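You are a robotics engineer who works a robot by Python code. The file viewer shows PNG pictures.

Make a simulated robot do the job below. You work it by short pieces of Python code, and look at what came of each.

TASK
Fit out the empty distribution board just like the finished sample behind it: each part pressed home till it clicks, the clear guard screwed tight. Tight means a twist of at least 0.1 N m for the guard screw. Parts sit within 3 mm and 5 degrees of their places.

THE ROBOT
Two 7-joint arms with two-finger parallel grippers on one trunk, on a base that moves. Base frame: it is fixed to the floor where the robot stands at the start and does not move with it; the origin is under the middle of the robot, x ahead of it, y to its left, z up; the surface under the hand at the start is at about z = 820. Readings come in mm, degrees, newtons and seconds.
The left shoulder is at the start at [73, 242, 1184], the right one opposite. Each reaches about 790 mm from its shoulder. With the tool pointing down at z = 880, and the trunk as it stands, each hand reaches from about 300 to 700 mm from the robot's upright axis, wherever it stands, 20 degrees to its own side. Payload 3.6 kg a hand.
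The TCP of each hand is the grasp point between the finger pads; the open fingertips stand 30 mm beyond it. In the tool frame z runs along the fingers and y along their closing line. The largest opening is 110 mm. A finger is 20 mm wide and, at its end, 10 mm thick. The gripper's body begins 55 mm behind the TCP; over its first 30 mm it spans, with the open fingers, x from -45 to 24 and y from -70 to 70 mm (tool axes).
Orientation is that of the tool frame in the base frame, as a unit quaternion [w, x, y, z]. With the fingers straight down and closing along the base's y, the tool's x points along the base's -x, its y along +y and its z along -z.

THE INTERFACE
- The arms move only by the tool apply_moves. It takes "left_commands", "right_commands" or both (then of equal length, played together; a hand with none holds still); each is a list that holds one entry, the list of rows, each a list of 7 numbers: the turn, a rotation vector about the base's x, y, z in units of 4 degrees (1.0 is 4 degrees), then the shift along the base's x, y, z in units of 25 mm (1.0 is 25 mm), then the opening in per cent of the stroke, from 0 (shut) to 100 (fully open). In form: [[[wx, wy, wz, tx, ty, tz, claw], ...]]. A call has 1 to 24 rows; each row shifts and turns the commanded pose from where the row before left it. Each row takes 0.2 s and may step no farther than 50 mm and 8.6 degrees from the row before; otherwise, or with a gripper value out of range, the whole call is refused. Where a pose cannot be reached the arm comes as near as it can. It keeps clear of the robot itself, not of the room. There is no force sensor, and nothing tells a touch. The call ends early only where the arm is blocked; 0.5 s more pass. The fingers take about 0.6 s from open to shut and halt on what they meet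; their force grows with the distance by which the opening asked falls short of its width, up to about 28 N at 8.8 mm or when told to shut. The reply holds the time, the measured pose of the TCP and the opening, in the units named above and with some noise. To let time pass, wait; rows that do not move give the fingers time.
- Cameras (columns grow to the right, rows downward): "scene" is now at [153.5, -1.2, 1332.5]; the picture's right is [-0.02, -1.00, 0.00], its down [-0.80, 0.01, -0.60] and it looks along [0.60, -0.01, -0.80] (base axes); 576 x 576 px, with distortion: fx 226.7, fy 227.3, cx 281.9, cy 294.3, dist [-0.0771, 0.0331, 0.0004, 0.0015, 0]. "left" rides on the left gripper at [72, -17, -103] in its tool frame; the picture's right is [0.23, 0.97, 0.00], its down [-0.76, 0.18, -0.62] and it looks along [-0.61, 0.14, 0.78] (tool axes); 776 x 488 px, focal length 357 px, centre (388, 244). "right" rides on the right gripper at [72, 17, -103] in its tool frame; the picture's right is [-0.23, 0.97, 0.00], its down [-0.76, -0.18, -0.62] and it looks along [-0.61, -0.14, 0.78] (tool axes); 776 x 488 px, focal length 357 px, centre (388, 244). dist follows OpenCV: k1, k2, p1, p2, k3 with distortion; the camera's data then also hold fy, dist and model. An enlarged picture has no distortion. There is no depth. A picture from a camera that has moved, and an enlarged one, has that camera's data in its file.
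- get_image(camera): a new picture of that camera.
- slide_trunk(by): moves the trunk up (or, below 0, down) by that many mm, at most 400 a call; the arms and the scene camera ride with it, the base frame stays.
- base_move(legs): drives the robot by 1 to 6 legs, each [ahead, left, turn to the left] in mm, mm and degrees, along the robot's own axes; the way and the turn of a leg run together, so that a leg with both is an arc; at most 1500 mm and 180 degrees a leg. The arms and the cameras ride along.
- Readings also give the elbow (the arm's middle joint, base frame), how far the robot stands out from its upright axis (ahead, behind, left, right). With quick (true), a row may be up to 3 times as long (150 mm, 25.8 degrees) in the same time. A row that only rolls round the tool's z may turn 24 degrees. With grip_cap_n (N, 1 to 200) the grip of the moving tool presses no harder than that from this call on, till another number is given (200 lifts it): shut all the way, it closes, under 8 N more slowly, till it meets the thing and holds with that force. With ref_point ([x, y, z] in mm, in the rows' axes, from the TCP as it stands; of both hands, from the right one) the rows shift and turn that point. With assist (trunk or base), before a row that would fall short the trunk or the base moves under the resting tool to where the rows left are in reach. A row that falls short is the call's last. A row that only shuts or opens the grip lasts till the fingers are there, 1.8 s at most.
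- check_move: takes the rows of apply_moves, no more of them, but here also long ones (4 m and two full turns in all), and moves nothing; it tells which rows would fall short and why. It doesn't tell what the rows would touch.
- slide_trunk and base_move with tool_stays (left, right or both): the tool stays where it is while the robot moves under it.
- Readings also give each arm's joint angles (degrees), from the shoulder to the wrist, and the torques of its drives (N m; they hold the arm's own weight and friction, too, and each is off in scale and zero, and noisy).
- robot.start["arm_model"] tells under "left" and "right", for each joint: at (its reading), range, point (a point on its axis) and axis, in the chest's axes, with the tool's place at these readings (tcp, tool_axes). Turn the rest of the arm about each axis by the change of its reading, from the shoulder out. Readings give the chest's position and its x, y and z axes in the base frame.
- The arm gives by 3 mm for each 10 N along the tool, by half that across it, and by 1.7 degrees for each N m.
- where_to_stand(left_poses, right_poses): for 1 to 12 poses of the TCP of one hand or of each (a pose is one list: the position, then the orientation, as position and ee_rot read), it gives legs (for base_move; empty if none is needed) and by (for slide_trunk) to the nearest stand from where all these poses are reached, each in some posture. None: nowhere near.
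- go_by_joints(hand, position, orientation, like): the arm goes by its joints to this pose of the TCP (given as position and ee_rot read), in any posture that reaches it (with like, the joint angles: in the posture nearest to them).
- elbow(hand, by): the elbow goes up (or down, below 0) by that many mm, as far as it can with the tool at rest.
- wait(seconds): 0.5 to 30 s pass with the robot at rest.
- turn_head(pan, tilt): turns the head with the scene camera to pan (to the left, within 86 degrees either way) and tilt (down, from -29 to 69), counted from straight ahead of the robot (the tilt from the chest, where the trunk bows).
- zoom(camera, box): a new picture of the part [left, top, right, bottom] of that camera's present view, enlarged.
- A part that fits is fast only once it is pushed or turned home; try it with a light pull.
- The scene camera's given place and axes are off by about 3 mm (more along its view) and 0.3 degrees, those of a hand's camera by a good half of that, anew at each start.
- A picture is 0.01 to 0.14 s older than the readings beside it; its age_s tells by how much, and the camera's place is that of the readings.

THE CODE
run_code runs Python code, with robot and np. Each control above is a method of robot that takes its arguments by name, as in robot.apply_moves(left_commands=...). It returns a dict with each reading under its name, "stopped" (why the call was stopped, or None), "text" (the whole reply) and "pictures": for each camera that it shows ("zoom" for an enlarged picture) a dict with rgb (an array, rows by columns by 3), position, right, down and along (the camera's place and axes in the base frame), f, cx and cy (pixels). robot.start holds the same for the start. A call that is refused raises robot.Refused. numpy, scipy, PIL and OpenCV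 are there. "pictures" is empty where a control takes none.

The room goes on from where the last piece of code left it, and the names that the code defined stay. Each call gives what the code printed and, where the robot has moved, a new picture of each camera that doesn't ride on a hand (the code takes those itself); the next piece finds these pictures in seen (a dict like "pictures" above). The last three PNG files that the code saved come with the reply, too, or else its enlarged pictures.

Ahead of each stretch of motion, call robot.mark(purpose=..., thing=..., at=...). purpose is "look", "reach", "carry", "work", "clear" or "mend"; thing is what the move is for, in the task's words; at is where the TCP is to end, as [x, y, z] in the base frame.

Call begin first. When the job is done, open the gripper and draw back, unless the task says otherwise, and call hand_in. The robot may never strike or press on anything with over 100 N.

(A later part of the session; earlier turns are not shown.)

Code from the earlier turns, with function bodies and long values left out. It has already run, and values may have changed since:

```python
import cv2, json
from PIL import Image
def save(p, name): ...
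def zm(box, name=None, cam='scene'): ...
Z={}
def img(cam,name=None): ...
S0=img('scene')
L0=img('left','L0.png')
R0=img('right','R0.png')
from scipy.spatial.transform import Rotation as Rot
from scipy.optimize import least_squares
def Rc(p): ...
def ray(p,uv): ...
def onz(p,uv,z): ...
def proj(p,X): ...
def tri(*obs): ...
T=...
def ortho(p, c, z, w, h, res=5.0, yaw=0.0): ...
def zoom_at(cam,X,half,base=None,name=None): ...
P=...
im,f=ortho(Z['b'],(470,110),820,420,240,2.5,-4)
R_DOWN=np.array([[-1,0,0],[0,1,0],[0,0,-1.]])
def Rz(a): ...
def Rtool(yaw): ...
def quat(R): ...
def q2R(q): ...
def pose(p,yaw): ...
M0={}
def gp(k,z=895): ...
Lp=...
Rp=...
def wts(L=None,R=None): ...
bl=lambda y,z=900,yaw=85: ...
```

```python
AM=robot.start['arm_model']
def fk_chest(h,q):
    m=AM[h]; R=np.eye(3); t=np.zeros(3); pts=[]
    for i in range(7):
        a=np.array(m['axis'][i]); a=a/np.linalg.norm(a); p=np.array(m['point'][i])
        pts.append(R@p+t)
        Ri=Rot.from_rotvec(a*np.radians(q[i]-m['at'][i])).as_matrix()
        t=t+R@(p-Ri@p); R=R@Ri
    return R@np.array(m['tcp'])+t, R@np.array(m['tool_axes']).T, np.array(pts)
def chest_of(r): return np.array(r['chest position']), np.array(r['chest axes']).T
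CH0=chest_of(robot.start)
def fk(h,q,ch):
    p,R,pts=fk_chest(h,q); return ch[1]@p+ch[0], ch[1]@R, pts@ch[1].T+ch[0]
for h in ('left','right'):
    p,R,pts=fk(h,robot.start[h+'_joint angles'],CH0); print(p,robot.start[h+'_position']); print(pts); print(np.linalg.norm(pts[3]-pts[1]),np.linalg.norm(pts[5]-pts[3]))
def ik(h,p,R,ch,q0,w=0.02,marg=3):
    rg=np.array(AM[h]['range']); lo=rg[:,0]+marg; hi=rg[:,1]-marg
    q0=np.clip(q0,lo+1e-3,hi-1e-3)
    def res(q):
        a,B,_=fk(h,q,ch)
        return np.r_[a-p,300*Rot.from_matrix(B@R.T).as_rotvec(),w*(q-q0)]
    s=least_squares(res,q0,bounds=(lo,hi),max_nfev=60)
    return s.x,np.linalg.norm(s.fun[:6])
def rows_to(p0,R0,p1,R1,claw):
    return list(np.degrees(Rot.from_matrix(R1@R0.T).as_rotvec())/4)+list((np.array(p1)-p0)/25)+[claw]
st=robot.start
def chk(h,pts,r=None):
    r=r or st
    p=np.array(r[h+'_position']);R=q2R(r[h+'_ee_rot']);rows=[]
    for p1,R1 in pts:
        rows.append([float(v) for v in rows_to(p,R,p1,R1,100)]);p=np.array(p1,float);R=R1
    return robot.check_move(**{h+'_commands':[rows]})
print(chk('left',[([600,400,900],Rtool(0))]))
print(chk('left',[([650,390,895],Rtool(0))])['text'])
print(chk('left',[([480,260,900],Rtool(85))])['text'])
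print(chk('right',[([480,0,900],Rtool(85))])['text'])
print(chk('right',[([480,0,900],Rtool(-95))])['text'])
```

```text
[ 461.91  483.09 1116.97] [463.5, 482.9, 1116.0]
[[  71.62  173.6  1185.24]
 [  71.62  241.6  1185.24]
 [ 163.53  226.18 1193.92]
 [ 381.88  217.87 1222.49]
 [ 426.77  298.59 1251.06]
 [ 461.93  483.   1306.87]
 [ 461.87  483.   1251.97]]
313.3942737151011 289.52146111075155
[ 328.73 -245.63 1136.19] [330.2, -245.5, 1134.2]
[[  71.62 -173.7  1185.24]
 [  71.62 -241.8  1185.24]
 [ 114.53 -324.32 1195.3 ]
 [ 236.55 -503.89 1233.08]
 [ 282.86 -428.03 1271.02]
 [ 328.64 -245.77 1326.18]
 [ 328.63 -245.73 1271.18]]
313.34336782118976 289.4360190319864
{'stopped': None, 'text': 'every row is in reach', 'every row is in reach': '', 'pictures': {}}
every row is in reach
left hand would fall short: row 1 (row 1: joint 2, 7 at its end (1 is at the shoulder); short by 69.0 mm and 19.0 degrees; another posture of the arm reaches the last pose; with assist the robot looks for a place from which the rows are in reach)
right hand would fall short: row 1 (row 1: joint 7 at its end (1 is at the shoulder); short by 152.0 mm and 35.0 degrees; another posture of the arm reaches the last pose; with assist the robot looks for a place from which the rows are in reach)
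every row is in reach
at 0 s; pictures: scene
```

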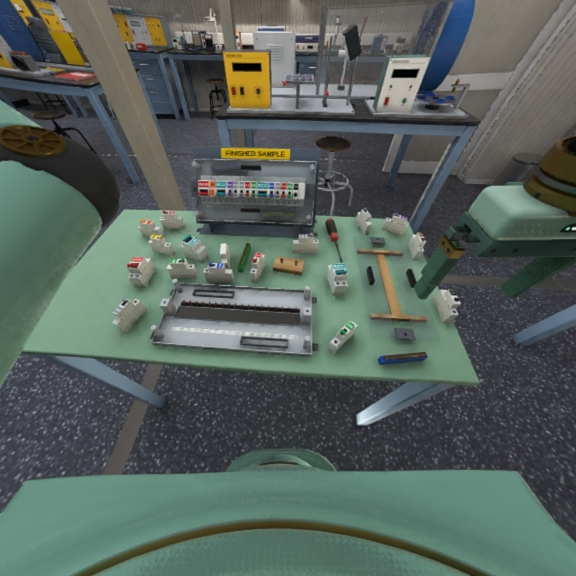

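```python
def chk_path(h,wps,stand=(0,0,0),r=None,cur=(0,0,0),dz=0,yaw0=0):
    # wps: list of (pos,yaw) with unwrapped yaw; emulates another stand
    r=r or st
    p=np.array(r[h+'_position']); y=yaw0; rows=[]
    for p1,y1 in wps:
        p1=Rz(cur[2]-stand[2])@(np.array(p1,float)-[stand[0],stand[1],dz])+[cur[0],cur[1],0]; y1=y1+cur[2]-stand[2]
        n=int(np.ceil(max(abs(y1-y)/150,1e-6)))
        for i in range(n):
            rows.append([0,0,float((y1-y)/n/4)]+[float(v) for v in (p1-p)/n/25]+[100])
        p=p1;y=y1
    try: return robot.check_move(**{h+'_commands':[rows]})['text']
    except Exception as e: return 'ERR '+str(e)
def sl(s,z): return [470+(9.5-s)*18*0.087,110+(9.5-s)*18,z]
TY={'MAIN':-93,'SPD':-190,'RCDl':-195,'B32':-210,'B16l':-294,'B16c':1,'B10far':-179,'B6l':-2,'RCDr':-85,'B20':-184,'B16r':-256,'B10c':-107,'B6r':-139,'TIME':-94}
A=(90,60,0)
for h,k,s in [('right','TIME',17),('right','B6r',16),('left','B10c',15),('right','B16c',14),('left','B20',13),('left','RCDl',11.5),('left','B6l',10),('left','B16l',7),('right','RCDr',4.5),('left','MAIN',1.5)]:
    c=M0[k][0]
    print(h,k,chk_path(h,[([c[0],c[1],990],TY[k]),([c[0],c[1],893],TY[k]),([c[0],c[1],990],TY[k]),(sl(s,990),-95),(sl(s,895),-95)],A))
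for B in [(215,60,0),(225,40,0),(200,60,-10),(200,60,10),(150,60,-25),(150,60,25)]:
  for h,k in [('left','B10far'),('left','SPD'),('right','B16r'),('right','B32')]:
    c=M0[k][0]
    print(B,h,k,chk_path(h,[([c[0],c[1],990],TY[k]),([c[0],c[1],893],TY[k])],B)[:130])
```

```text
right TIME every row is in reach
right B6r right hand would fall short: row 1, 2, 3 (row 1: joint 4 at its end (1 is at the shoulder); short by 30.0 mm and 28.0 degrees; another posture of the arm reaches the last pose; with assist the robot looks for a place from which the rows are in reach)
left B10c left hand would fall short: row 1, 2, 3, 4, 5 (row 1: joint 2, 3 at its end (1 is at the shoulder); short by 299.0 mm and 64.0 degrees; another posture of the arm reaches the last pose; with assist the robot looks for a place from which the rows are in reach)
right B16c right hand would fall short: row 1, 3 (row 1: joint 7 at its end (1 is at the shoulder); short by 6.0 mm and 0.0 degrees; another posture of the arm reaches the last pose; with assist the robot looks for a place from which the rows are in reach)
left B20 left hand would fall short: row 2, 3, 4, 5, 6 (row 2: joint 2, 3 at its end (1 is at the shoulder); short by 185.0 mm and 87.0 degrees; another posture of the arm reaches the last pose; with assist the robot looks for a place from which the rows are in reach)
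left RCDl left hand would fall short: row 5, 6 (row 5: joint 2, 6 at its end (1 is at the shoulder); short by 289.0 mm and 93.0 degrees; another posture of the arm reaches the last pose; with assist the robot looks for a place from which the rows are in reach)
left B6l left hand would fall short: row 1, 2, 3, 4, 5 (row 1: joint 2, 3 at its end (1 is at the shoulder); short by 59.0 mm and 0.0 degrees; another posture of the arm reaches the last pose; with assist the robot looks for a place from which the rows are in reach)
left B16l left hand would fall short: row 2, 3, 4, 5, 6, 7 (row 2: joint 3, 7 at its end (1 is at the shoulder); short by 17.0 mm and 21.0 degrees; another posture of the arm reaches the last pose; with assist the robot looks for a place from which the rows are in reach)
right RCDr right hand would fall short: row 4 (row 4: the arm would meet the other arm; short by 13.0 mm and 0.0 degrees; another posture of the arm reaches the last pose; with assist the robot looks for a place from which the rows are in reach)
left MAIN left hand would fall short: row 4, 5 (row 4: joint 2, 3 at its end (1 is at the shoulder); short by 130.0 mm and 1.0 degrees; another posture of the arm reaches the last pose; with assist the robot looks for a place from which the rows are in reach)
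(215, 60, 0) left B10far every row is in reach
(215, 60, 0) left SPD every row is in reach
(215, 60, 0) right B16r every row is in reach
(215, 60, 0) right B32 every row is in reach
(225, 40, 0) left B10far every row is in reach
(225, 40, 0) left SPD every row is in reach
(225, 40, 0) right B16r every row is in reach
(225, 40, 0) right B32 every row is in reach
(200, 60, -10) left B10far every row is in reach
(200, 60, -10) left SPD every row is in reach
(200, 60, -10) right B16r right hand would fall short: row 2, 3 (row 2: the arm is stretched; short by 26.0 mm and 15.0 degrees; the last pose is in reach w
(200, 60, -10) right B32 right hand would fall short: row 2, 3 (row 2: the arm is stretched; short by 38.0 mm and 18.0 degrees; the last pose is in reach w
(200, 60, 10) left B10far left hand would fall short: row 2, 3 (row 2: the arm is stretched; short by 51.0 mm and 24.0 degrees; the last pose is in reach wi
(200, 60, 10) left SPD left hand would fall short: row 3 (row 3: the arm is stretched; short by 24.0 mm and 0.0 degrees; the last pose is in reach with t
(200, 60, 10) right B16r every row is in reach
(200, 60, 10) right B32 every row is in reach
(150, 60, -25) left B10far every row is in reach
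(150, 60, -25) left SPD every row is in reach
(150, 60, -25) right B16r right hand would fall short: row 2, 3 (row 2: the arm is stretched; short by 149.0 mm and 66.0 degrees; no clear posture reaches t
(150, 60, -25) right B32 right hand would fall short: row 2, 3 (row 2: the arm is stretched; short by 151.0 mm and 54.0 degrees; no clear posture reaches t
(150, 60, 25) left B10far left hand would fall short: row 2, 3 (row 2: the arm is stretched; short by 210.0 mm and 72.0 degrees; no clear posture reaches th
(150, 60, 25) left SPD left hand would fall short: row 2, 3 (row 2: the arm is stretched; short by 157.0 mm and 65.0 degrees; no clear posture reaches th
(150, 60, 25) right B16r every row is in reach
(150, 60, 25) right B32 every row is in reach
at 0 s; pictures: scene
```

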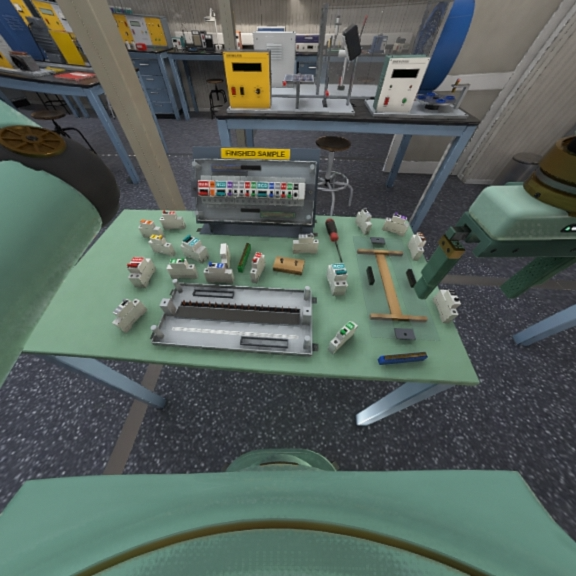

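```python
def ch_at(b,ch=CH0,dz=0): return (Rz(b[2])@ch[0]+[b[0],b[1],dz], Rz(b[2])@ch[1])
def ik_free7(h,p,R,ch,q0,w=0.03):
    rg=np.array(AM[h]['range']).copy(); rg[6]=[-720,720]; rg[4]=[-720,720]
    def res(q):
        a,B,_=fk(h,q,ch)
        return np.r_[a-p,300*Rot.from_matrix(B@R.T).as_rotvec(),w*(q-q0)*[1,1,8,0.1,0.1,0.1,0.01]]
    s=least_squares(res,q0,bounds=(rg[:,0],rg[:,1]),max_nfev=100)
    q=s.x.copy(); q[[4,6]]=(q[[4,6]]+180)%360-180
    return q,np.linalg.norm(s.fun[:6])
chA=ch_at(A)
for h,pts in (('left',[sl(18,900),sl(10,900),sl(1,900),[463,390,893],[702,275,893],[624,63,893]]),('right',[sl(18,900),sl(10,900),sl(4,900),[395,-150,893],[480,-444,893],[720,-86,893]])):
  for s6 in (1,-1):
    for p in pts:
        best=None
        for q5 in (-120,-40,40,120):
          for q7 in (-120,0,120):
            q,e=ik_free7(h,np.array(p),Rtool(-95),chA,np.array([90,30,-65,90,q5,s6*110,q7.__float__()]))
            if e<1 and np.sign(q[5])==s6: best=q;break
          if best is not None: break
        print(h,s6,np.round(p),None if best is None else np.round(best), None if best is None else np.round(fk(h,best,chA)[2][3]))
```

```text
left 1 [457. -43. 900.] [ 56. -10. -66.  91. 159. 153. 101.] [392. 221. 989.]
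left 1 [469. 101. 900.] [ 58.  17. -66. 113. 177. 147. 107.] [403. 367. 996.]
left 1 [483. 263. 900.] [  61.   48.  -65.  123. -155.  122.  110.] [ 349.  517. 1057.]
left 1 [463 390 893] [  58.   73.  -65.  125. -139.  102.  103.] [ 259.  592. 1118.]
left 1 [702 275 893] [  76.   23.  -65.   59. -152.  113.   79.] [ 441.  401. 1084.]
left 1 [624  63 893] [  71.    3.  -65.   68. -167.  123.   99.] [ 446.  289. 1054.]
left -1 [457. -43. 900.] [  56.  -10.  -66.   91.  108. -153.   50.] [392. 221. 989.]
left -1 [469. 101. 900.] [  58.   17.  -66.  113.  116. -147.   45.] [403. 367. 996.]
left -1 [483. 263. 900.] [  61.   48.  -65.  123.  110. -122.   15.] [ 349.  517. 1057.]
left -1 [463 390 893] [  58.   73.  -65.  125.  104. -102.  -13.] [ 259.  592. 1118.]
left -1 [702 275 893] [  76.   23.  -65.   59.  102. -113.  -27.] [ 441.  401. 1084.]
left -1 [624  63 893] [  71.    3.  -65.   68.   99. -123.    4.] [ 446.  289. 1054.]
right 1 [457. -43. 900.] [  58.   29.  -65.  123. -173.  140.  -59.] [ 386. -312. 1010.]
right 1 [469. 101. 900.] [ 57.   1. -66. 101. 166. 152. -67.] [ 405. -163.  989.]
right 1 [479. 209. 900.] [ 60. -18. -66.  75. 168. 141. -63.] [ 394.  -58. 1016.]
right 1 [ 395 -150  893] [  52.   56.  -65.  141. -160.  123.  -50.] [ 308. -424. 1051.]
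right 1 [ 480 -444  893] [  57.   86.  -65.  102. -122.   89.  -95.] [ 206. -491. 1163.]
right 1 [720 -86 893] [  79.   10.  -65.   46. -154.  111.  -90.] [ 459. -212. 1093.]
right -1 [457. -43. 900.] [  58.   29.  -65.  123.  115. -140. -130.] [ 386. -312. 1009.]
right -1 [469. 101. 900.] [  57.    1.  -66.  101.  113. -152. -121.] [ 405. -162.  989.]
right -1 [479. 209. 900.] [  60.  -18.  -66.   75.   96. -141. -134.] [ 394.  -58. 1015.]
right -1 [ 395 -150  893] [  52.   56.  -65.  141.  105. -123. -145.] [ 308. -424. 1051.]
right -1 [ 480 -444  893] [ 57.  86. -65. 102. 110. -89. 137.] [ 206. -491. 1163.]
right -1 [720 -86 893] [  79.   10.  -65.   46.   98. -111.  162.] [ 459. -212. 1093.]
at 0 s; pictures: none, as the robot has not moved
```

```python
for cam in ('left','right','scene'):
    ps=[img(cam) for i in range(6)]
    np.set_printoptions(precision=4)
    for p in ps[:4]: print(cam,p['position'],p['along'],p['right'])
np.set_printoptions(precision=2)
r=robot.get_image(camera='left'); print(r['text'], r['taken'])
import time
t=time.time(); img('left'); print(time.time()-t)
Z['sl']=zm([150,135,246,231],'sl.png')
Z['sr']=zm([280,140,376,236],'sr.png')
Z['bl']=zm([205,235,245,275],'bl.png')
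```

```text
left [ 391.   464.9 1218.2] [ 0.6075  0.1412 -0.7817] [-0.2272  0.9739 -0.0006]
left [ 391.   464.9 1218.2] [ 0.6075  0.1412 -0.7817] [-0.2272  0.9739 -0.0006]
left [ 391.   464.9 1218.2] [ 0.6075  0.1412 -0.7817] [-0.2272  0.9739 -0.0006]
left [ 391.   464.9 1218.2] [ 0.6075  0.1412 -0.7817] [-0.2272  0.9739 -0.0006]
right [ 259.7 -228.3 1237.2] [ 0.606  -0.1419 -0.7827] [ 0.2276  0.9737 -0.0003]
right [ 259.7 -228.3 1237.2] [ 0.606  -0.1419 -0.7827] [ 0.2276  0.9737 -0.0003]
right [ 259.7 -228.3 1237.2] [ 0.606  -0.1419 -0.7827] [ 0.2276  0.9737 -0.0003]
right [ 259.7 -228.3 1237.2] [ 0.606  -0.1419 -0.7827] [ 0.2276  0.9737 -0.0003]
scene [ 153.5   -1.2 1332.5] [ 0.6047 -0.0093 -0.7964] [-0.0154 -0.9999  0.    ]
scene [ 153.5   -1.2 1332.5] [ 0.6047 -0.0093 -0.7964] [-0.0154 -0.9999  0.    ]
scene [ 153.5   -1.2 1332.5] [ 0.6047 -0.0093 -0.7964] [-0.0154 -0.9999  0.    ]
scene [ 153.5   -1.2 1332.5] [ 0.6047 -0.0093 -0.7964] [-0.0154 -0.9999  0.    ]
taken 
0.3355236053466797
at 0 s; pictures: sl.png, sr.png, bl.png
```

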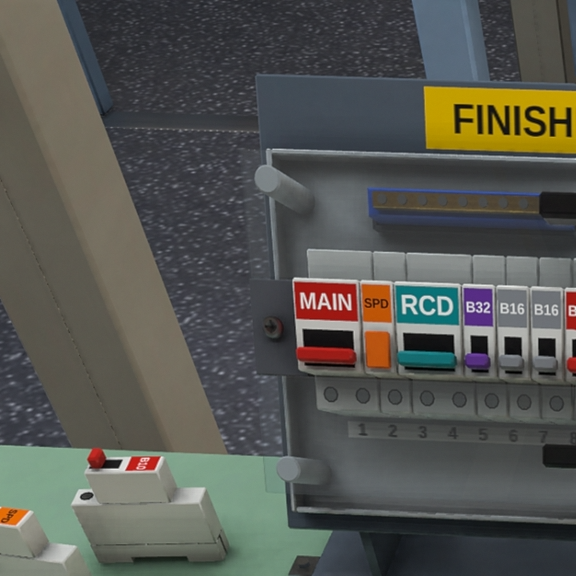

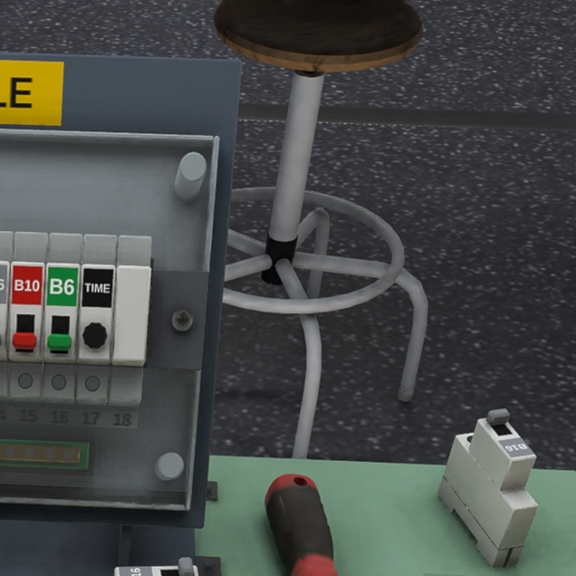

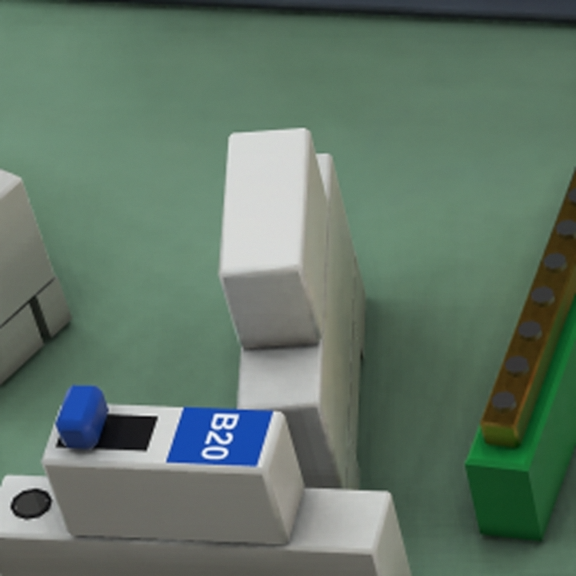

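```python
Z['blue']=zm([372,328,432,388],'a.png')
Z['blueR']=zm([295,40,415,115],'b.png','right')
Z['sock']=zm([232,312,296,376],'c.png')
```

```text
at 0 s; pictures: a.png, b.png, c.png
```

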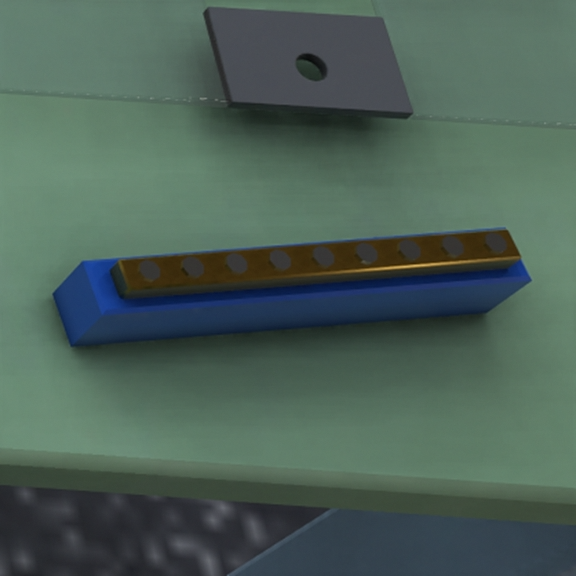

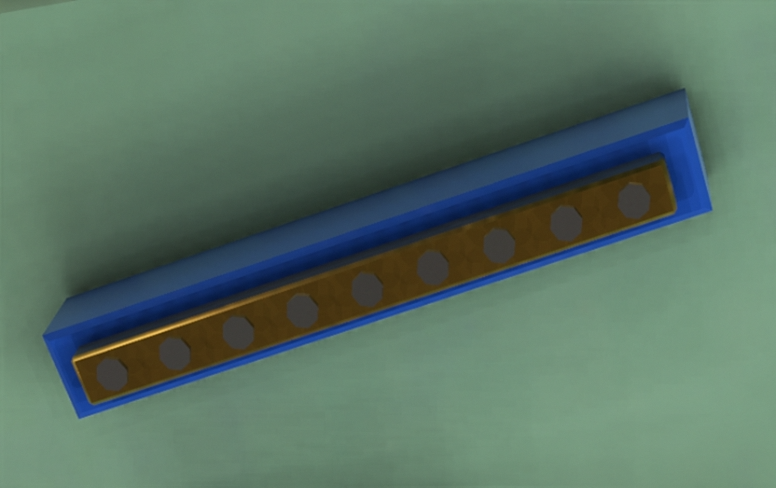

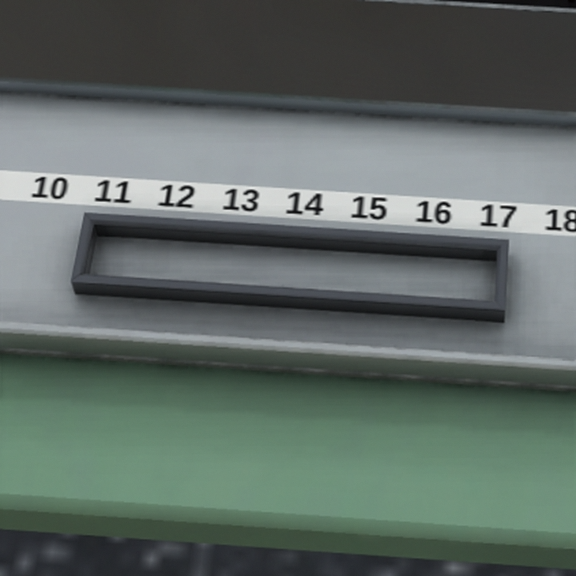

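```python
OBS=[]  # (name, cam, picture-without-rgb, uv, sigma_px)
def meta(p): return {k:v for k,v in p.items() if k!='rgb'}
def add(name,cam,p,uv,s=1.0): OBS.append((name,cam,meta(p),np.array(uv,float),s))
CAL={c:np.zeros(6) for c in ('scene','left','right')}
def cor(p,cam,cal=None):
    c=CAL[cam] if cal is None else cal
    M=Rc(p); q=dict(p)
    q['position']=np.array(p['position'],float)+M.T@c[:3]
    M2=(M.T@Rot.from_rotvec(np.radians(c[3:])).as_matrix()).T
    q['right'],q['down'],q['along']=M2; return q
camof=lambda p: 'scene' if p['rgb'].shape[1]==576 else ('left' if p['position'][1]>0 else 'right')
T['blue1']=((Z['blue'],(149,271)),(Z['blueR'],(633.5,201)))
T['blue9']=((Z['blue'],(496,243)),(Z['blueR'],(112,374.5)))
T['bluec1']=((Z['blue'],(104,313)),(Z['blueR'],(688,120)))
T['bluec2']=((Z['blue'],(531,281)),(Z['blueR'],(44,335)))
T['bluec3']=((Z['blue'],(84,261)),(Z['blueR'],(711,210)))
T['blueb1']=((Z['blue'],(72,346)),(Z['blueR'],(685,89)))
T['blueb2']=((Z['blue'],(487,312)),(Z['blueR'],(67,298)))
T['B6r label']=((Z['p6'],(187,225)),(Z['R1'],(55,307)))
T['MAIN label']=((Z['p7'],(273,71)),(Z['L1'],(515,467)))
T['B16 label']=((Z['p7'],(149,379)),(Z['L1'],(495,66)))
T['sockG_nr']=((Z['sock'],(505,311)),(Z['R1'],(388,106)))
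T['sockG_nl']=((Z['sock'],(72,281)),(Z['R1'],(732,57)))
T['sockG_fr']=((Z['sock'],(508,240)),(Z['R1'],(384,168)))
T['sockG_fl']=((Z['sock'],(85,213)),(Z['R1'],(716,118)))
T.pop('RCD s1')
for k,v in T.items():
    for p,uv in v: add(k,camof(p),p,uv,1.5 if ('label' in k or 'sock' in k or 'lug' in k or 'n18' in k) else 1.0)
EQZ=[['holeR','holeL'],['postRN','postLF'],['B6r screw','RCD s2','RCD s1b','MAIN s1','MAIN s2','B20 s','B16 s'],['B6r label','MAIN label','B16 label'],['guardcorner','guardcorner2'],['blue1','blue9'],['bluec1','bluec2','bluec3'],['blueb1','blueb2'],['sockG_nr','sockG_nl','sockG_fr','sockG_fl']]
PTS={}
def ba(verbose=True,extra=None):
    from collections import Counter
    cnt=Counter(o[0] for o in OBS); names=[n for n in cnt if cnt[n]>1]; idx={n:i for i,n in enumerate(names)}
    obs=[o for o in OBS if o[0] in idx]
    X0=np.array([tri(*[(cor(o[2],o[1]),o[3]) for o in obs if o[0]==n])[0] for n in names])
    cams=['scene','left','right']
    Ms=np.array([Rc(o[2]) for o in obs]); Os=np.array([o[2]['position'] for o in obs],float)
    xy=np.array([(lambda d:d[:2]/d[2])(Rc(o[2])@ray(o[2],o[3])[1]) for o in obs]); fs=np.array([o[2]['f']/o[4] for o in obs])
    ci=np.array([cams.index(o[1]) for o in obs]); pi=np.array([idx[o[0]] for o in obs])
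    sig=np.array([[2.5,2.5,4,.25,.25,.25],[1.5,1.5,2,.15,.15,.15],[1.5,1.5,2,.15,.15,.15]])
    def res(x):
        C=x[:18].reshape(3,6); X=x[18:].reshape(-1,3)
        c=np.einsum('nij,nj->ni',Ms,X[pi]-Os)-C[ci,:3]
        c=np.einsum('nji,nj->ni',Rot.from_rotvec(np.radians(C[:,3:])).as_matrix()[ci],c)
        r=[((c[:,:2]/c[:,2:]-xy)*fs[:,None]).ravel(),(C/sig).ravel()]
        for g in EQZ:
            z=np.array([X[idx[n],2] for n in g if n in idx])
            if len(z)>1: r.append((z-z.mean())/0.1)
        if extra: r.append(np.array(extra({n:X[i] for n,i in idx.items()})))
        return np.concatenate(r)
    s=least_squares(res,np.r_[np.array([CAL[c] for c in cams]).ravel(),X0.ravel()],loss='soft_l1',f_scale=2)
    for i,c in enumerate(cams): CAL[c]=s.x[6*i:6*i+6]
    for n,i in idx.items(): PTS[n]=s.x[18+3*i:21+3*i]
    e=np.linalg.norm(s.fun[:2*len(obs)].reshape(-1,2),axis=1)
    cov=np.linalg.inv(s.jac.T@s.jac); sd=np.sqrt(np.diag(cov))
    for i,c in enumerate(cams): print(c,CAL[c],'+-',sd[6*i:6*i+6])
    print('rms',np.sqrt((e**2).mean()),'worst',[(obs[i][0],obs[i][1],round(e[i],1)) for i in np.argsort(-e)[:4]])
    if verbose:
        for n,i in idx.items(): print(n,PTS[n],sd[18+3*i:21+3*i])
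ba()
```

```text
scene [ 2.13 -1.96  3.37  0.06  0.1  -0.17] +- [1.69 1.61 1.6  0.14 0.13 0.1 ]
left [ 0.5  -0.44  0.08  0.06  0.06 -0.01] +- [1.48 1.32 1.65 0.14 0.14 0.12]
right [ 0.22 -0.17 -0.84 -0.04 -0.17  0.02] +- [1.43 1.24 1.58 0.13 0.15 0.11]
rms 0.9992955811862511 worst [('sockG_nr', 'right', np.float64(5.3)), ('sockG_fl', 'right', np.float64(3.8)), ('sockG_fl', 'scene', np.float64(1.8)), ('sockG_nr', 'scene', np.float64(1.7))]
holeR [456.09 -70.59 870.99] [1.57 1.41 2.07]
postRN [384.47 -64.49 869.7 ] [1.43 1.37 2.11]
lugRN [384.27 -88.01 823.48] [1.59 1.47 2.72]
B6r screw [ 377.37 -128.82  863.24] [1.44 1.48 2.14]
n18 [411.16 -40.16 824.25] [1.65 1.42 2.74]
guardhole [ 405.9  -311.93  836.49] [1.77 2.22 2.78]
RCD s2 [ 548.6  -178.77  863.24] [1.91 1.71 2.14]
RCD s1b [ 546.99 -160.93  863.24] [1.89 1.66 2.14]
holeL [485.71 287.51 870.99] [1.63 1.41 2.06]
postLF [557.19 281.47 869.7 ] [1.82 1.43 2.1 ]
MAIN s1 [584.37 418.85 863.24] [1.97 1.71 2.14]
MAIN s2 [583.21 400.72 863.24] [1.95 1.66 2.14]
B20 s [601.25 203.23 863.24] [1.95 1.39 2.14]
B16 s [494.12 371.93 863.24] [1.68 1.55 2.14]
guardcorner [ 386.71 -394.28  836.63] [1.74 2.59 2.54]
guardcorner2 [ 400.46 -225.96  836.61] [1.63 1.81 2.54]
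blue1 [ 344.45 -243.92  851.36] [1.47 1.77 2.28]
blue9 [ 350.36 -331.6   851.37] [1.55 2.13 2.29]
bluec1 [ 337.01 -233.57  843.02] [1.46 1.74 2.27]
bluec2 [ 343.93 -342.32  842.99] [1.55 2.18 2.27]
bluec3 [ 350.4  -232.63  843.  ] [1.48 1.74 2.27]
blueb1 [ 336.72 -233.38  821.26] [1.48 1.77 2.39]
blueb2 [ 343.94 -342.55  821.26] [1.57 2.22 2.39]
B6r label [ 405.47 -161.67  885.69] [1.55 1.59 2.11]
MAIN label [627.21 406.65 885.7 ] [2.17 1.74 2.11]
B16 label [453.69 389.26 885.69] [1.6  1.58 2.11]
sockG_nr [380.82 -23.37 831.51] [1.53 1.39 2.51]
sockG_nl [391.18  92.78 831.52] [1.54 1.26 2.51]
sockG_fr [401.76 -24.39 831.52] [1.57 1.32 2.51]
sockG_fl [411.2   91.97 831.54] [1.59 1.33 2.51]
at 0 s; pictures: none, as the robot has not moved
```

```python
from scipy.spatial.transform import Slerp
ST=dict(robot.start); LOG=[]
CMD={h:[np.array(ST[h+'_position'],float),q2R(ST[h+'_ee_rot']),100.0] for h in ('left','right')}
def yaw_of(R): 
    v=R@np.array([0,1,0.]); return np.degrees(np.arctan2(-v[0],v[1]))
def upd(r,show=('left','right')):
    for k,v in r.items():
        if k not in ('pictures','text'): ST[k]=v
    LOG.append({k:v for k,v in r.items() if k!='pictures'})
    if r.get('stopped'): print('STOPPED',r['stopped']); print(r['text'])
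    elif 'short' in r['text']: print(r['text'])
    for h in show:
        R=q2R(ST[h+'_ee_rot'])
        print(h,'t',ST['time_s'],np.array(ST[h+'_position']),'err',np.array(ST[h+'_position'])-CMD[h][0],'yaw %.2f'%yaw_of(R),'roterr',np.degrees(Rot.from_matrix(R@CMD[h][1].T).as_rotvec()),'gap',ST[h+'_finger_gap'],'\n   q',np.round(ST[h+'_joint angles']),'tau',np.array(ST[h+'_joint torques']))
def plan(h,wps,v=40.,w=8.,start=None,ease=True,blend=25.):
    """wps: list of (pos, turn, gap); turn: None, a matrix, or ('z',deg) for an unwrapped turn about base z."""
    p,R,c=start or CMD[h]; dense=[(p,R,c)]
    for p1,t,g in wps:
        p1=p if p1 is None else np.array(p1,float); c1=c if g is None else g/1.1
        if t is None: rv=np.zeros(3)
        elif isinstance(t,tuple): rv=np.array([0,0,np.radians(t[1])])
        else: rv=Rot.from_matrix(t@R.T).as_rotvec()
        cost=max(np.linalg.norm(p1-p)/v,np.degrees(np.linalg.norm(rv))/w,1e-3); n=max(int(np.ceil(cost*20)),1)
        for s in np.arange(1,n+1)/n: dense.append((p+(p1-p)*s,Rot.from_rotvec(rv*s).as_matrix()@R,c+(c1-c)*s))
        p,R,c=dense[-1]
    Pp=np.array([d[0] for d in dense]); N=len(dense)
    if len(wps)>1 and blend>0:
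        k=int(blend/v*20); Q=Pp.copy()
        for i in range(N):
            kk=min(k,i,N-1-i); Q[i]=Pp[i-kk:i+kk+1].mean(0)
        Pp=Q
    tot=(N-1)/20
    n=max(int(np.ceil(tot+(1.0 if ease and tot>1 else 0))),1)
    wt=np.ones(n)
    if ease and n>=3: wt[0]=wt[-1]=0.5
    s=np.cumsum(wt)/wt.sum()*(N-1); out=[]
    for x in s:
        i=min(int(np.floor(x+1e-9)),N-2); f=x-i
        Ra,Rb=dense[i][1],dense[i+1][1]
        out.append((Pp[i]*(1-f)+Pp[i+1]*f,Rot.from_rotvec(Rot.from_matrix(Rb@Ra.T).as_rotvec()*f).as_matrix()@Ra,dense[i][2]*(1-f)+dense[i+1][2]*f))
    return out
def torows(h,path,start=None):
    p,R,c=start or CMD[h]; rows=[]
    for p1,R1,c1 in path:
        rows.append([float(x) for x in rows_to(p,R,p1,R1,min(max(c1,0),100))]); p,R=p1,R1
    return rows
def check(**paths):
    n=max(len(p) for p in paths.values())
    paths={h:p+[p[-1]]*(n-len(p)) for h,p in paths.items()}
    if n>24:
        ii=np.unique(np.round(np.linspace(0,n-1,24)).astype(int)); paths={h:[p[i] for i in ii] for h,p in paths.items()}
    return robot.check_move(**{h+'_commands':[torows(h,p)] for h,p in paths.items()})['text']
def run(force=False,opts={},show=True,**paths):
    t=check(**paths)
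    if 'every row is in reach' not in t and not force:
        print('NOT RUN:',t); raise RuntimeError('out of reach')
    n=max(len(p) for p in paths.values())
    paths={h:p+[p[-1]]*(n-len(p)) for h,p in paths.items()}
    k=int(np.ceil(n/24)); m=int(np.ceil(n/k))
    for i in range(0,n,m):
        r=robot.apply_moves(**{h+'_commands':[torows(h,p[i:i+m])] for h,p in paths.items()},**opts)
        for h,p in paths.items(): CMD[h]=list(p[i:i+m][-1])
        upd(r,tuple(paths) if (show and i+m>=n) else ())
        if r.get('stopped'): raise RuntimeError('stopped')
    return r
def mark(purpose,thing,at): robot.mark(purpose=purpose,thing=thing,at=[round(float(a),1) for a in at])
mark('reach','blue terminal bar',[347.3,-287.8,861])
r=run(right=plan('right',[([347.3,-287.8,915],('z',-86.2),40)]))
print(r['text'])
R1_=img('right','R.png'); print(meta(R1_))
```

```text
right t 3.2 [ 347.6 -286.9  917.2] err [0.3 0.9 2.2] yaw -86.03 roterr [-0.09  0.24  0.29] gap 40.2 
   q [  70.   71.  -76.  134. -138.  105.  -65.] tau [ 9.28  5.09  6.29  2.47  0.   -0.09 -0.17]
time_s: 3.2
left_position: [463.5, 482.7, 1116.2]
left_ee_rot: [0.0, 0.0, 1.0, 0.001]
left_finger_gap: 110.1
left_joint angles: [103.9, -9.6, 74.5, 87.3, 34.5, 135.5, 50.1]
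left_joint torques: [15.13, -0.38, -6.33, -0.14, -0.01, 0.02, -0.02]
left_elbow: [380.6, 219.2, 1222.0]
right_position: [347.6, -286.9, 917.2]
right_ee_rot: [-0.001, 0.682, 0.731, -0.002]
right_finger_gap: 40.2
right_joint angles: [70.2, 71.2, -75.9, 134.0, -138.5, 105.4, -65.3]
right_joint torques: [9.28, 5.09, 6.29, 2.47, 0.0, -0.09, -0.17]
right_elbow: [187.3, -528.3, 1127.5]
right joints allow a turn about the tool's z of: [260.0, -110.0]
trunk travel left (down, up): [-300.0, 463.0]
robot x, y, heading: [3.0, -3.2, -0.0]
stands out: [523.0, 276.0, 553.0, 594.0]
chest position: [52.5, -0.2, 1187.9]
chest axes: [[0.989, 0.0, -0.148], [0.0, 1.0, 0.0001], [0.148, -0.0001, 0.989]]
head pan, tilt: [-0.9, 52.8]
{'position': array([ 360.8, -214.1, 1019.6]), 'right': array([ 0.99, -0.16, -0.  ]), 'down': array([-0.12, -0.77,  0.62]), 'along': array([-0.1 , -0.62, -0.78]), 'f': 357.0, 'cx': 388.0, 'cy': 244.0, 'age_s': 0.022}
at 3 s; pictures: scene, R.png
```

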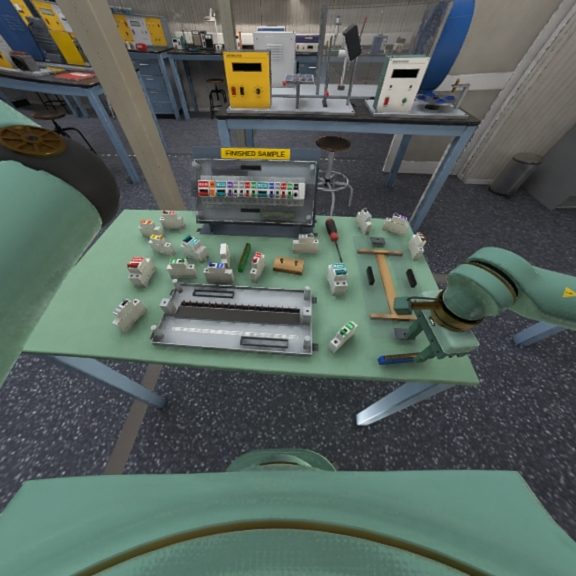

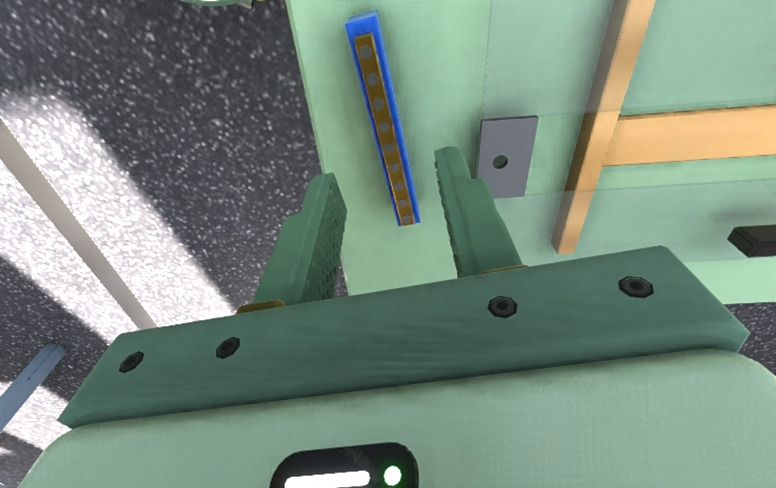

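```python
R1_=img('right'); print(R1_['position'])
Z['a']=zm([300,0,600,235],'a.png','right')
Z['b_']=zm([300,130,490,250],'b.png','right')
for h,p in (('right',R1_),('right',R0),('left',L0)):
    rr=ST if p is R1_ else robot.start
    Rt=q2R(rr[h+'_ee_rot']); print(h,Rt.T@(p['position']-np.array(rr[h+'_position'])), (Rt.T@Rc(p).T).T.round(4).tolist())
```

```text
[ 360.8 -214.1 1019.6]
right [  71.58   17.77 -102.57] [[-0.2275, 0.9738, -0.0017], [-0.7617, -0.179, -0.6227], [-0.6066, -0.1404, 0.7825]]
right [  70.53   17.06 -103.  ] [[-0.2257, 0.9742, 0.0003], [-0.7626, -0.1765, -0.6224], [-0.6063, -0.1407, 0.7827]]
left [  72.5   -17.8  -102.24] [[0.2272, 0.9738, 0.0026], [-0.7611, 0.1792, -0.6233], [-0.6075, 0.1397, 0.7819]]
at 3 s; pictures: a.png, b.png
```

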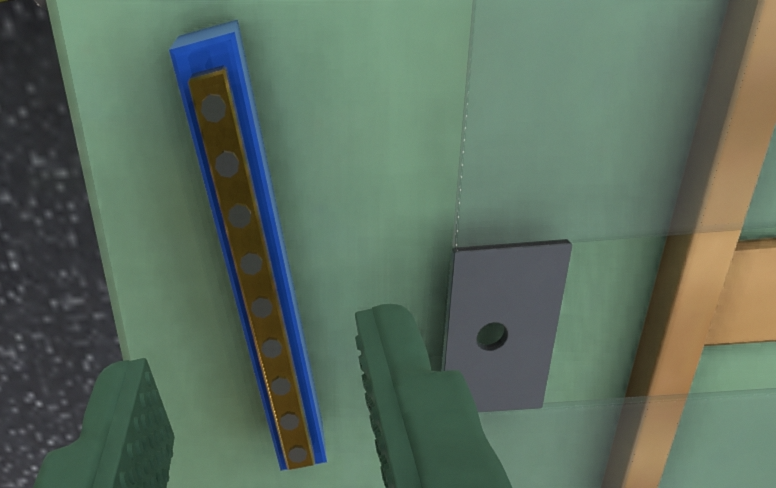

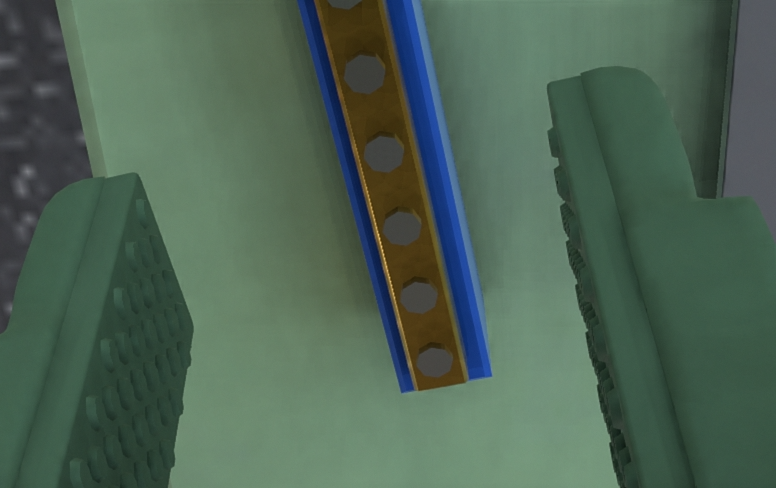

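```python
add('blue1','right',Z['a'],(213,108)); add('blue9','right',Z['b_'],(435.5,361))
add('bluec1','right',Z['a'],(170,49)); add('bluec3','right',Z['a'],(234,34)); add('bluec2','right',Z['b_'],(402,392))
add('guardhole','right',Z['a'],(492,336))
add('bluec4','right',Z['b_'],(487,377),2); add('bluec4','right',Z['blueR'],(79,418)); EQZ[6].append('bluec4')
add('gt1','right',Z['a'],(454,249));add('gt1','scene',Z['blue'],(232,103))
add('gt2','right',Z['a'],(571,242));add('gt2','scene',Z['blue'],(209,8))
OBS[:]=[o for o in OBS if not o[0].startswith('sockG')]
ba()
```

```text
scene [ 2.01 -2.56  4.54  0.11  0.09 -0.2 ] +- [1.17 1.5  1.22 0.14 0.11 0.09]
left [ 0.26  0.05  0.74  0.03  0.07 -0.04] +- [1.33 1.24 1.46 0.14 0.14 0.12]
right [-0.15  0.57  0.27 -0.09 -0.04  0.04] +- [0.66 1.01 1.16 0.12 0.11 0.11]
rms 0.5659286924366526 worst [('bluec4', 'right', np.float64(1.6)), ('bluec3', 'right', np.float64(1.1)), ('bluec1', 'scene', np.float64(1.0)), ('guardcorner', 'right', np.float64(1.0))]
holeR [457.56 -70.33 870.91] [0.71 0.53 1.61]
postRN [385.91 -64.31 869.63] [0.59 0.49 1.63]
lugRN [385.75 -87.81 823.49] [0.83 0.58 2.21]
B6r screw [ 378.87 -128.65  863.16] [0.54 0.43 1.64]
n18 [412.54 -39.96 824.4 ] [0.95 0.68 2.24]
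guardhole [ 407.29 -311.52  836.88] [0.59 0.79 2.01]
RCD s2 [ 550.18 -178.46  863.16] [0.9  0.61 1.64]
RCD s1b [ 548.56 -160.61  863.16] [0.89 0.6  1.64]
holeL [486.83 287.55 870.9 ] [1.14 1.13 1.6 ]
postLF [558.31 281.57 869.63] [1.28 1.15 1.63]
MAIN s1 [585.42 418.92 863.16] [1.46 1.45 1.64]
MAIN s2 [584.27 400.8  863.15] [1.44 1.41 1.64]
B20 s [602.42 203.38 863.16] [1.31 1.08 1.64]
B16 s [495.2  371.94 863.16] [1.23 1.3  1.64]
guardcorner [ 388.42 -393.94  836.53] [0.76 1.   1.92]
guardcorner2 [ 402.06 -225.72  836.52] [0.69 0.56 1.92]
blue1 [ 346.   -243.76  851.27] [0.36 0.34 1.5 ]
blue9 [ 352.02 -331.36  851.28] [0.39 0.46 1.49]
bluec1 [ 338.64 -233.37  842.7 ] [0.37 0.34 1.49]
bluec2 [ 345.76 -342.17  842.65] [0.4  0.47 1.49]
bluec3 [ 352.04 -232.59  842.68] [0.37 0.34 1.49]
blueb1 [ 338.36 -233.2   821.1 ] [0.42 0.38 1.63]
blueb2 [ 345.65 -342.29  821.09] [0.47 0.56 1.63]
B6r label [ 407.01 -161.48  885.51] [0.68 0.55 1.67]
MAIN label [628.31 406.79 885.52] [1.64 1.49 1.67]
B16 label [454.77 389.24 885.51] [1.2  1.33 1.67]
bluec4 [ 359.29 -341.45  842.69] [0.43 0.48 1.49]
gt1 [ 397.03 -286.29  837.52] [0.57 0.79 2.1 ]
gt2 [ 424.89 -288.68  838.54] [0.93 1.1  2.64]
at 3 s; pictures: none, as the robot has not moved
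```

```python
MS={'left':[],'right':[]}
def note_mount(h,p,rr):
    Rt=q2R(rr[h+'_ee_rot']); MS[h].append((Rt.T@(np.array(p['position'])-np.array(rr[h+'_position'])),Rt.T@Rc(p).T))
note_mount('right',R1_,ST);note_mount('right',R0,robot.start);note_mount('left',L0,robot.start)
def mount(h):
    s=1 if h=='right' else -1
    t=(np.sum([m[0] for m in MS[h]],0)+3*np.array([72,17*s,-103.]))/(len(MS[h])+3)
    return t,Rot.from_matrix([m[1] for m in MS[h]]).mean().as_matrix()
def tcp_of(h,p):
    t,Rm=mount(h); Rt=Rc(p).T@Rm.T; return np.array(p['position'])-Rt@t,Rt
_last={'left':None,'right':None}
def look(h,name=None):
    p=img(h,name)
    if _last[h]!=ST['time_s']: note_mount(h,p,ST); _last[h]=ST['time_s']
    return p
def sync(h,name=None):
    p=look(h,name); x,R=tcp_of(h,p)
    print(h,'true',x,'yaw %.2f'%yaw_of(R),'tilt',np.degrees(np.arcsin(R[:2,2])),'minus cmd',x-CMD[h][0],np.degrees(Rot.from_matrix(R@CMD[h][1].T).as_rotvec()))
    return p,x,R
_last['right']=ST['time_s']
p,x,R=sync('right')
CMD['right'][0]=x; CMD['right'][1]=R
run(right=plan('right',[([349.0,-287.5,861],Rtool(-86.07),34)],v=25))
p,x,R=sync('right','a.png')
run(right=plan('right',[(None,None,0)]))
p,x,R=sync('right','b.png')
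```

```text
right true [ 348.23 -286.92  916.86] yaw -86.08 tilt [-0.19 -0.11] minus cmd [0.93 0.88 1.86] [-0.11  0.19  0.23]
right t 4.5 [ 348.3 -287.1  859.8] err [-0.7  0.4 -1.2] yaw -86.51 roterr [-0.08 -0.08 -0.44] gap 34.4 
   q [  63.   69.  -79.  130. -144.   97.  -62.] tau [ 8.45  6.13  6.16  3.05  0.05 -0.2  -0.15]
right true [ 348.93 -286.68  859.76] yaw -86.55 tilt [ 0.1  -0.14] minus cmd [-0.07  0.82 -1.24] [-0.14 -0.1  -0.48]
right t 5.0 [ 347.6 -287.   860.3] err [-1.4  0.5 -0.7] yaw -86.51 roterr [-0.16 -0.01 -0.44] gap 0.0 
   q [  63.   69.  -79.  130. -144.   97.  -62.] tau [ 9.35  5.92  6.11  3.22 -0.02 -0.08 -0.14]
right true [ 347.38 -286.17  860.37] yaw -86.50 tilt [ 0.11 -0.16] minus cmd [-1.62  1.33 -0.63] [-0.16 -0.11 -0.43]
at 5 s; pictures: scene, a.png, b.png
```

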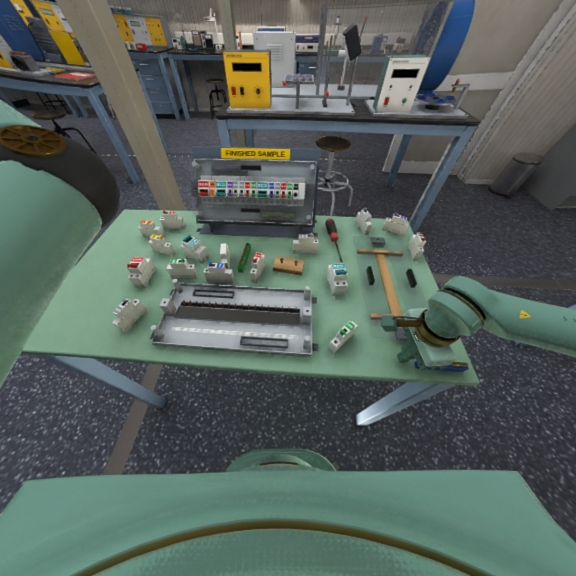

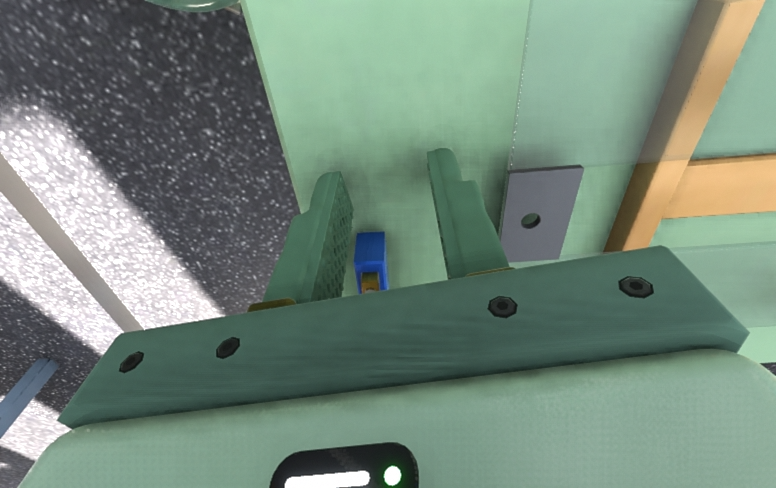

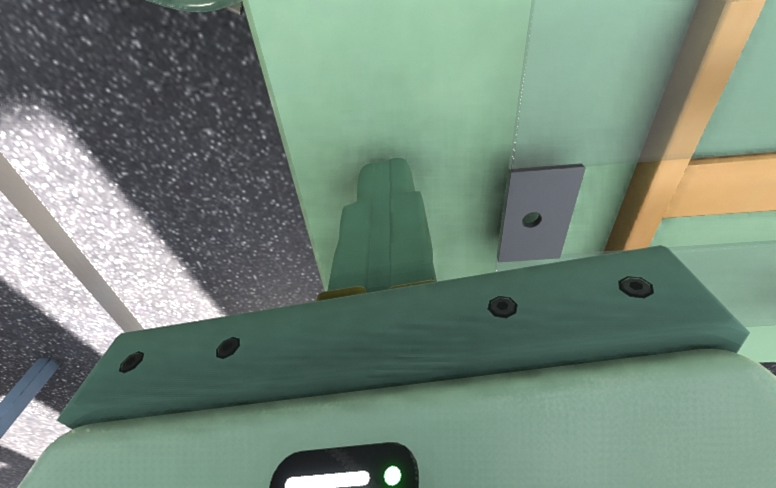

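```python
pa=img('scene')
Z['a']=zm([395,310,491,406],'a.png')
Z['b_']=zm([425,340,485,400],'b.png')
for l in LOG[-2:]: print(l['text'][:600]); print()
```

```text
time_s: 4.5
left_position: [463.5, 482.8, 1116.3]
left_ee_rot: [0.0, 0.0, 1.0, 0.001]
left_finger_gap: 110.1
left_joint angles: [103.9, -9.6, 74.5, 87.3, 34.5, 135.5, 50.1]
left_joint torques: [14.97, -0.11, -6.14, -0.41, -0.04, -0.03, 0.0]
left_elbow: [380.6, 219.2, 1222.0]
right_position: [348.3, -287.1, 859.8]
right_ee_rot: [0.001, 0.685, 0.728, 0.0]
right_finger_gap: 34.4
right_joint angles: [62.8, 68.9, -79.1, 129.7, -143.9, 97.0, -61.5]
right_joint torques: [8.45, 6.13, 6.16, 3.05, 0.05, -0.2, -0.15]
right_elbow: [188.2, -522.9, 1106.4]
right joints allow a turn about the tool's z of: [2

time_s: 5.0
left_position: [463.4, 482.7, 1116.2]
left_ee_rot: [0.0, 0.0, 1.0, 0.001]
left_finger_gap: 110.1
left_joint angles: [103.9, -9.6, 74.5, 87.3, 34.5, 135.5, 50.1]
left_joint torques: [15.47, 0.01, -6.72, -0.6, -0.01, -0.01, 0.02]
left_elbow: [380.6, 219.2, 1222.0]
right_position: [347.6, -287.0, 860.3]
right_ee_rot: [0.001, 0.685, 0.728, -0.001]
right_finger_gap: 0.0
right_joint angles: [62.9, 69.0, -79.1, 129.9, -143.9, 97.1, -61.5]
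right_joint torques: [9.35, 5.92, 6.11, 3.22, -0.02, -0.08, -0.14]
right_elbow: [188.2, -522.9, 1106.4]
right joints allow a turn about the tool's z of:
at 5 s; pictures: a.png, b.png
```

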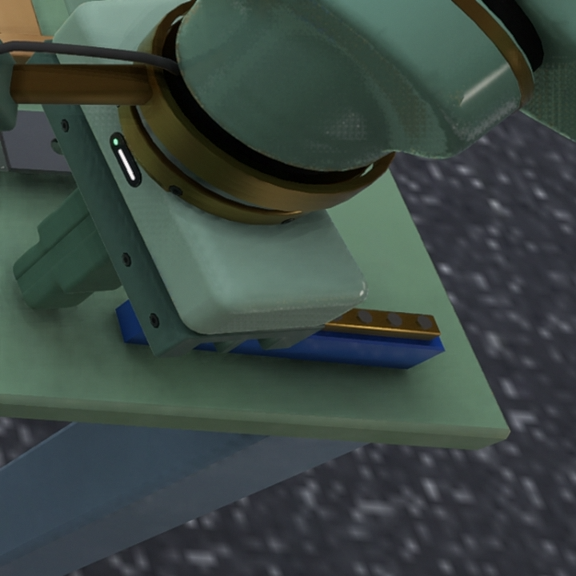

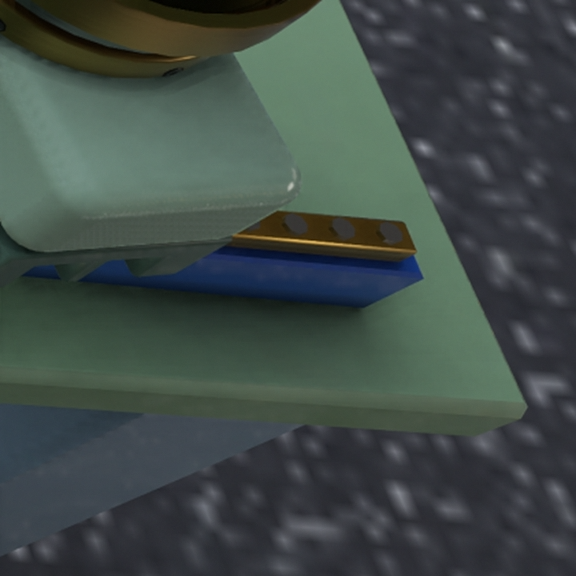

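```python
sc=lambda p: cor(p,'scene')
b1=onz(sc(Z['a']),(123,342),821); b2=onz(sc(Z['a']),(407,368),821); b3=onz(sc(Z['b_']),(389.5,233),851.3); b4=onz(sc(Z['b_']),(423,277),842.7)
d=(b2-b1)/np.linalg.norm(b2-b1); n=np.array([-d[1],d[0],0]); c=(b1+b2)/2+n*6.8
yb=np.degrees(np.arctan2(d[1],d[0])); print(b1,b2,b3,b4,c,yb,np.linalg.norm(b2-b1))
mark('mend','blue terminal bar',[c[0],c[1],861])
run(right=plan('right',[([349,-288,893],None,20),([c[0],c[1],900],Rtool(yb),40)],v=30))
p,x,R=sync('right','a.png')
```

```text
[ 328.43 -316.21  821.  ] [ 316.7 -425.6  821. ] [ 324.48 -415.88  851.3 ] [ 316.66 -425.76  842.7 ] [ 329.33 -371.63  821.  ] -96.1212070723563 110.01445115524294
right t 6.5 [ 329.  -371.5  900.4] err [-0.33  0.13  0.4 ] yaw -96.32 roterr [ 0.14 -0.33 -0.2 ] gap 40.1 
   q [  63.   87.  -74.  132. -132.   91.  -65.] tau [ 7.17  7.39  6.71  2.32  0.   -0.03 -0.18]
right true [ 328.64 -370.63  899.99] yaw -96.24 tilt [0.2  0.15] minus cmd [-0.69  1.01 -0.01] [ 0.15 -0.2  -0.12]
at 6 s; pictures: scene, a.png
```

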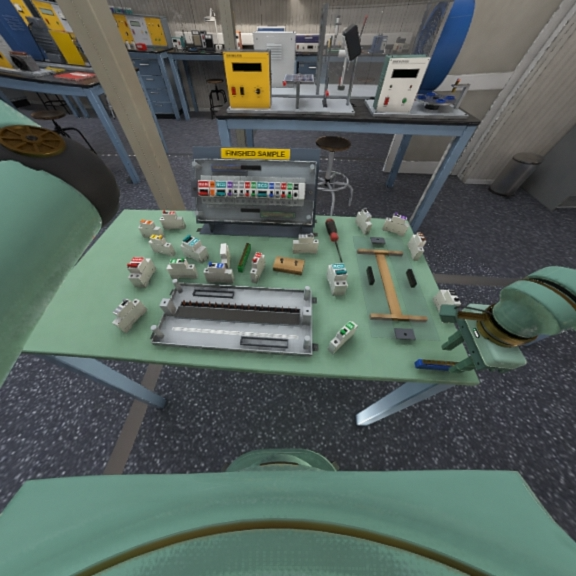

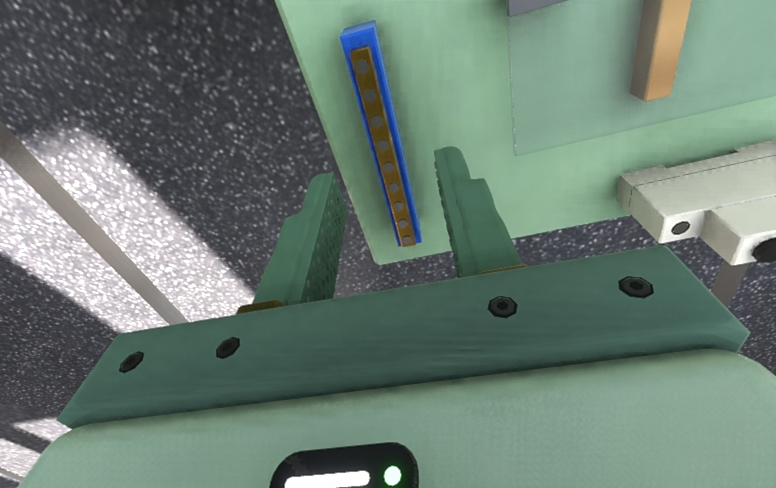

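```python
pc=cor(p,'right')
A1=onz(pc,(363.5,66),851.3);A9=onz(pc,(406.5,240),851.3); print(A1,A9,(A1+A9)/2)
run(right=plan('right',[([329.6,-371.8,861],None,34)],v=25))
p,x,R=sync('right','a.png')
```

```text
[ 333.7  -328.97  851.3 ] [ 323.64 -416.3   851.3 ] [ 328.67 -372.63  851.3 ]
right t 7.5 [ 328.7 -372.2  861.3] err [-0.9 -0.4  0.3] yaw -96.32 roterr [ 0.15 -0.17 -0.2 ] gap 33.8 
   q [  58.   84.  -77.  128. -135.   85.  -62.] tau [ 7.32  7.9   6.27  2.75  0.05  0.   -0.17]
right true [ 329.33 -371.22  860.48] yaw -96.23 tilt [0.16 0.17] minus cmd [-0.27  0.58 -0.52] [ 0.17 -0.16 -0.1 ]
at 7 s; pictures: scene, a.png
```

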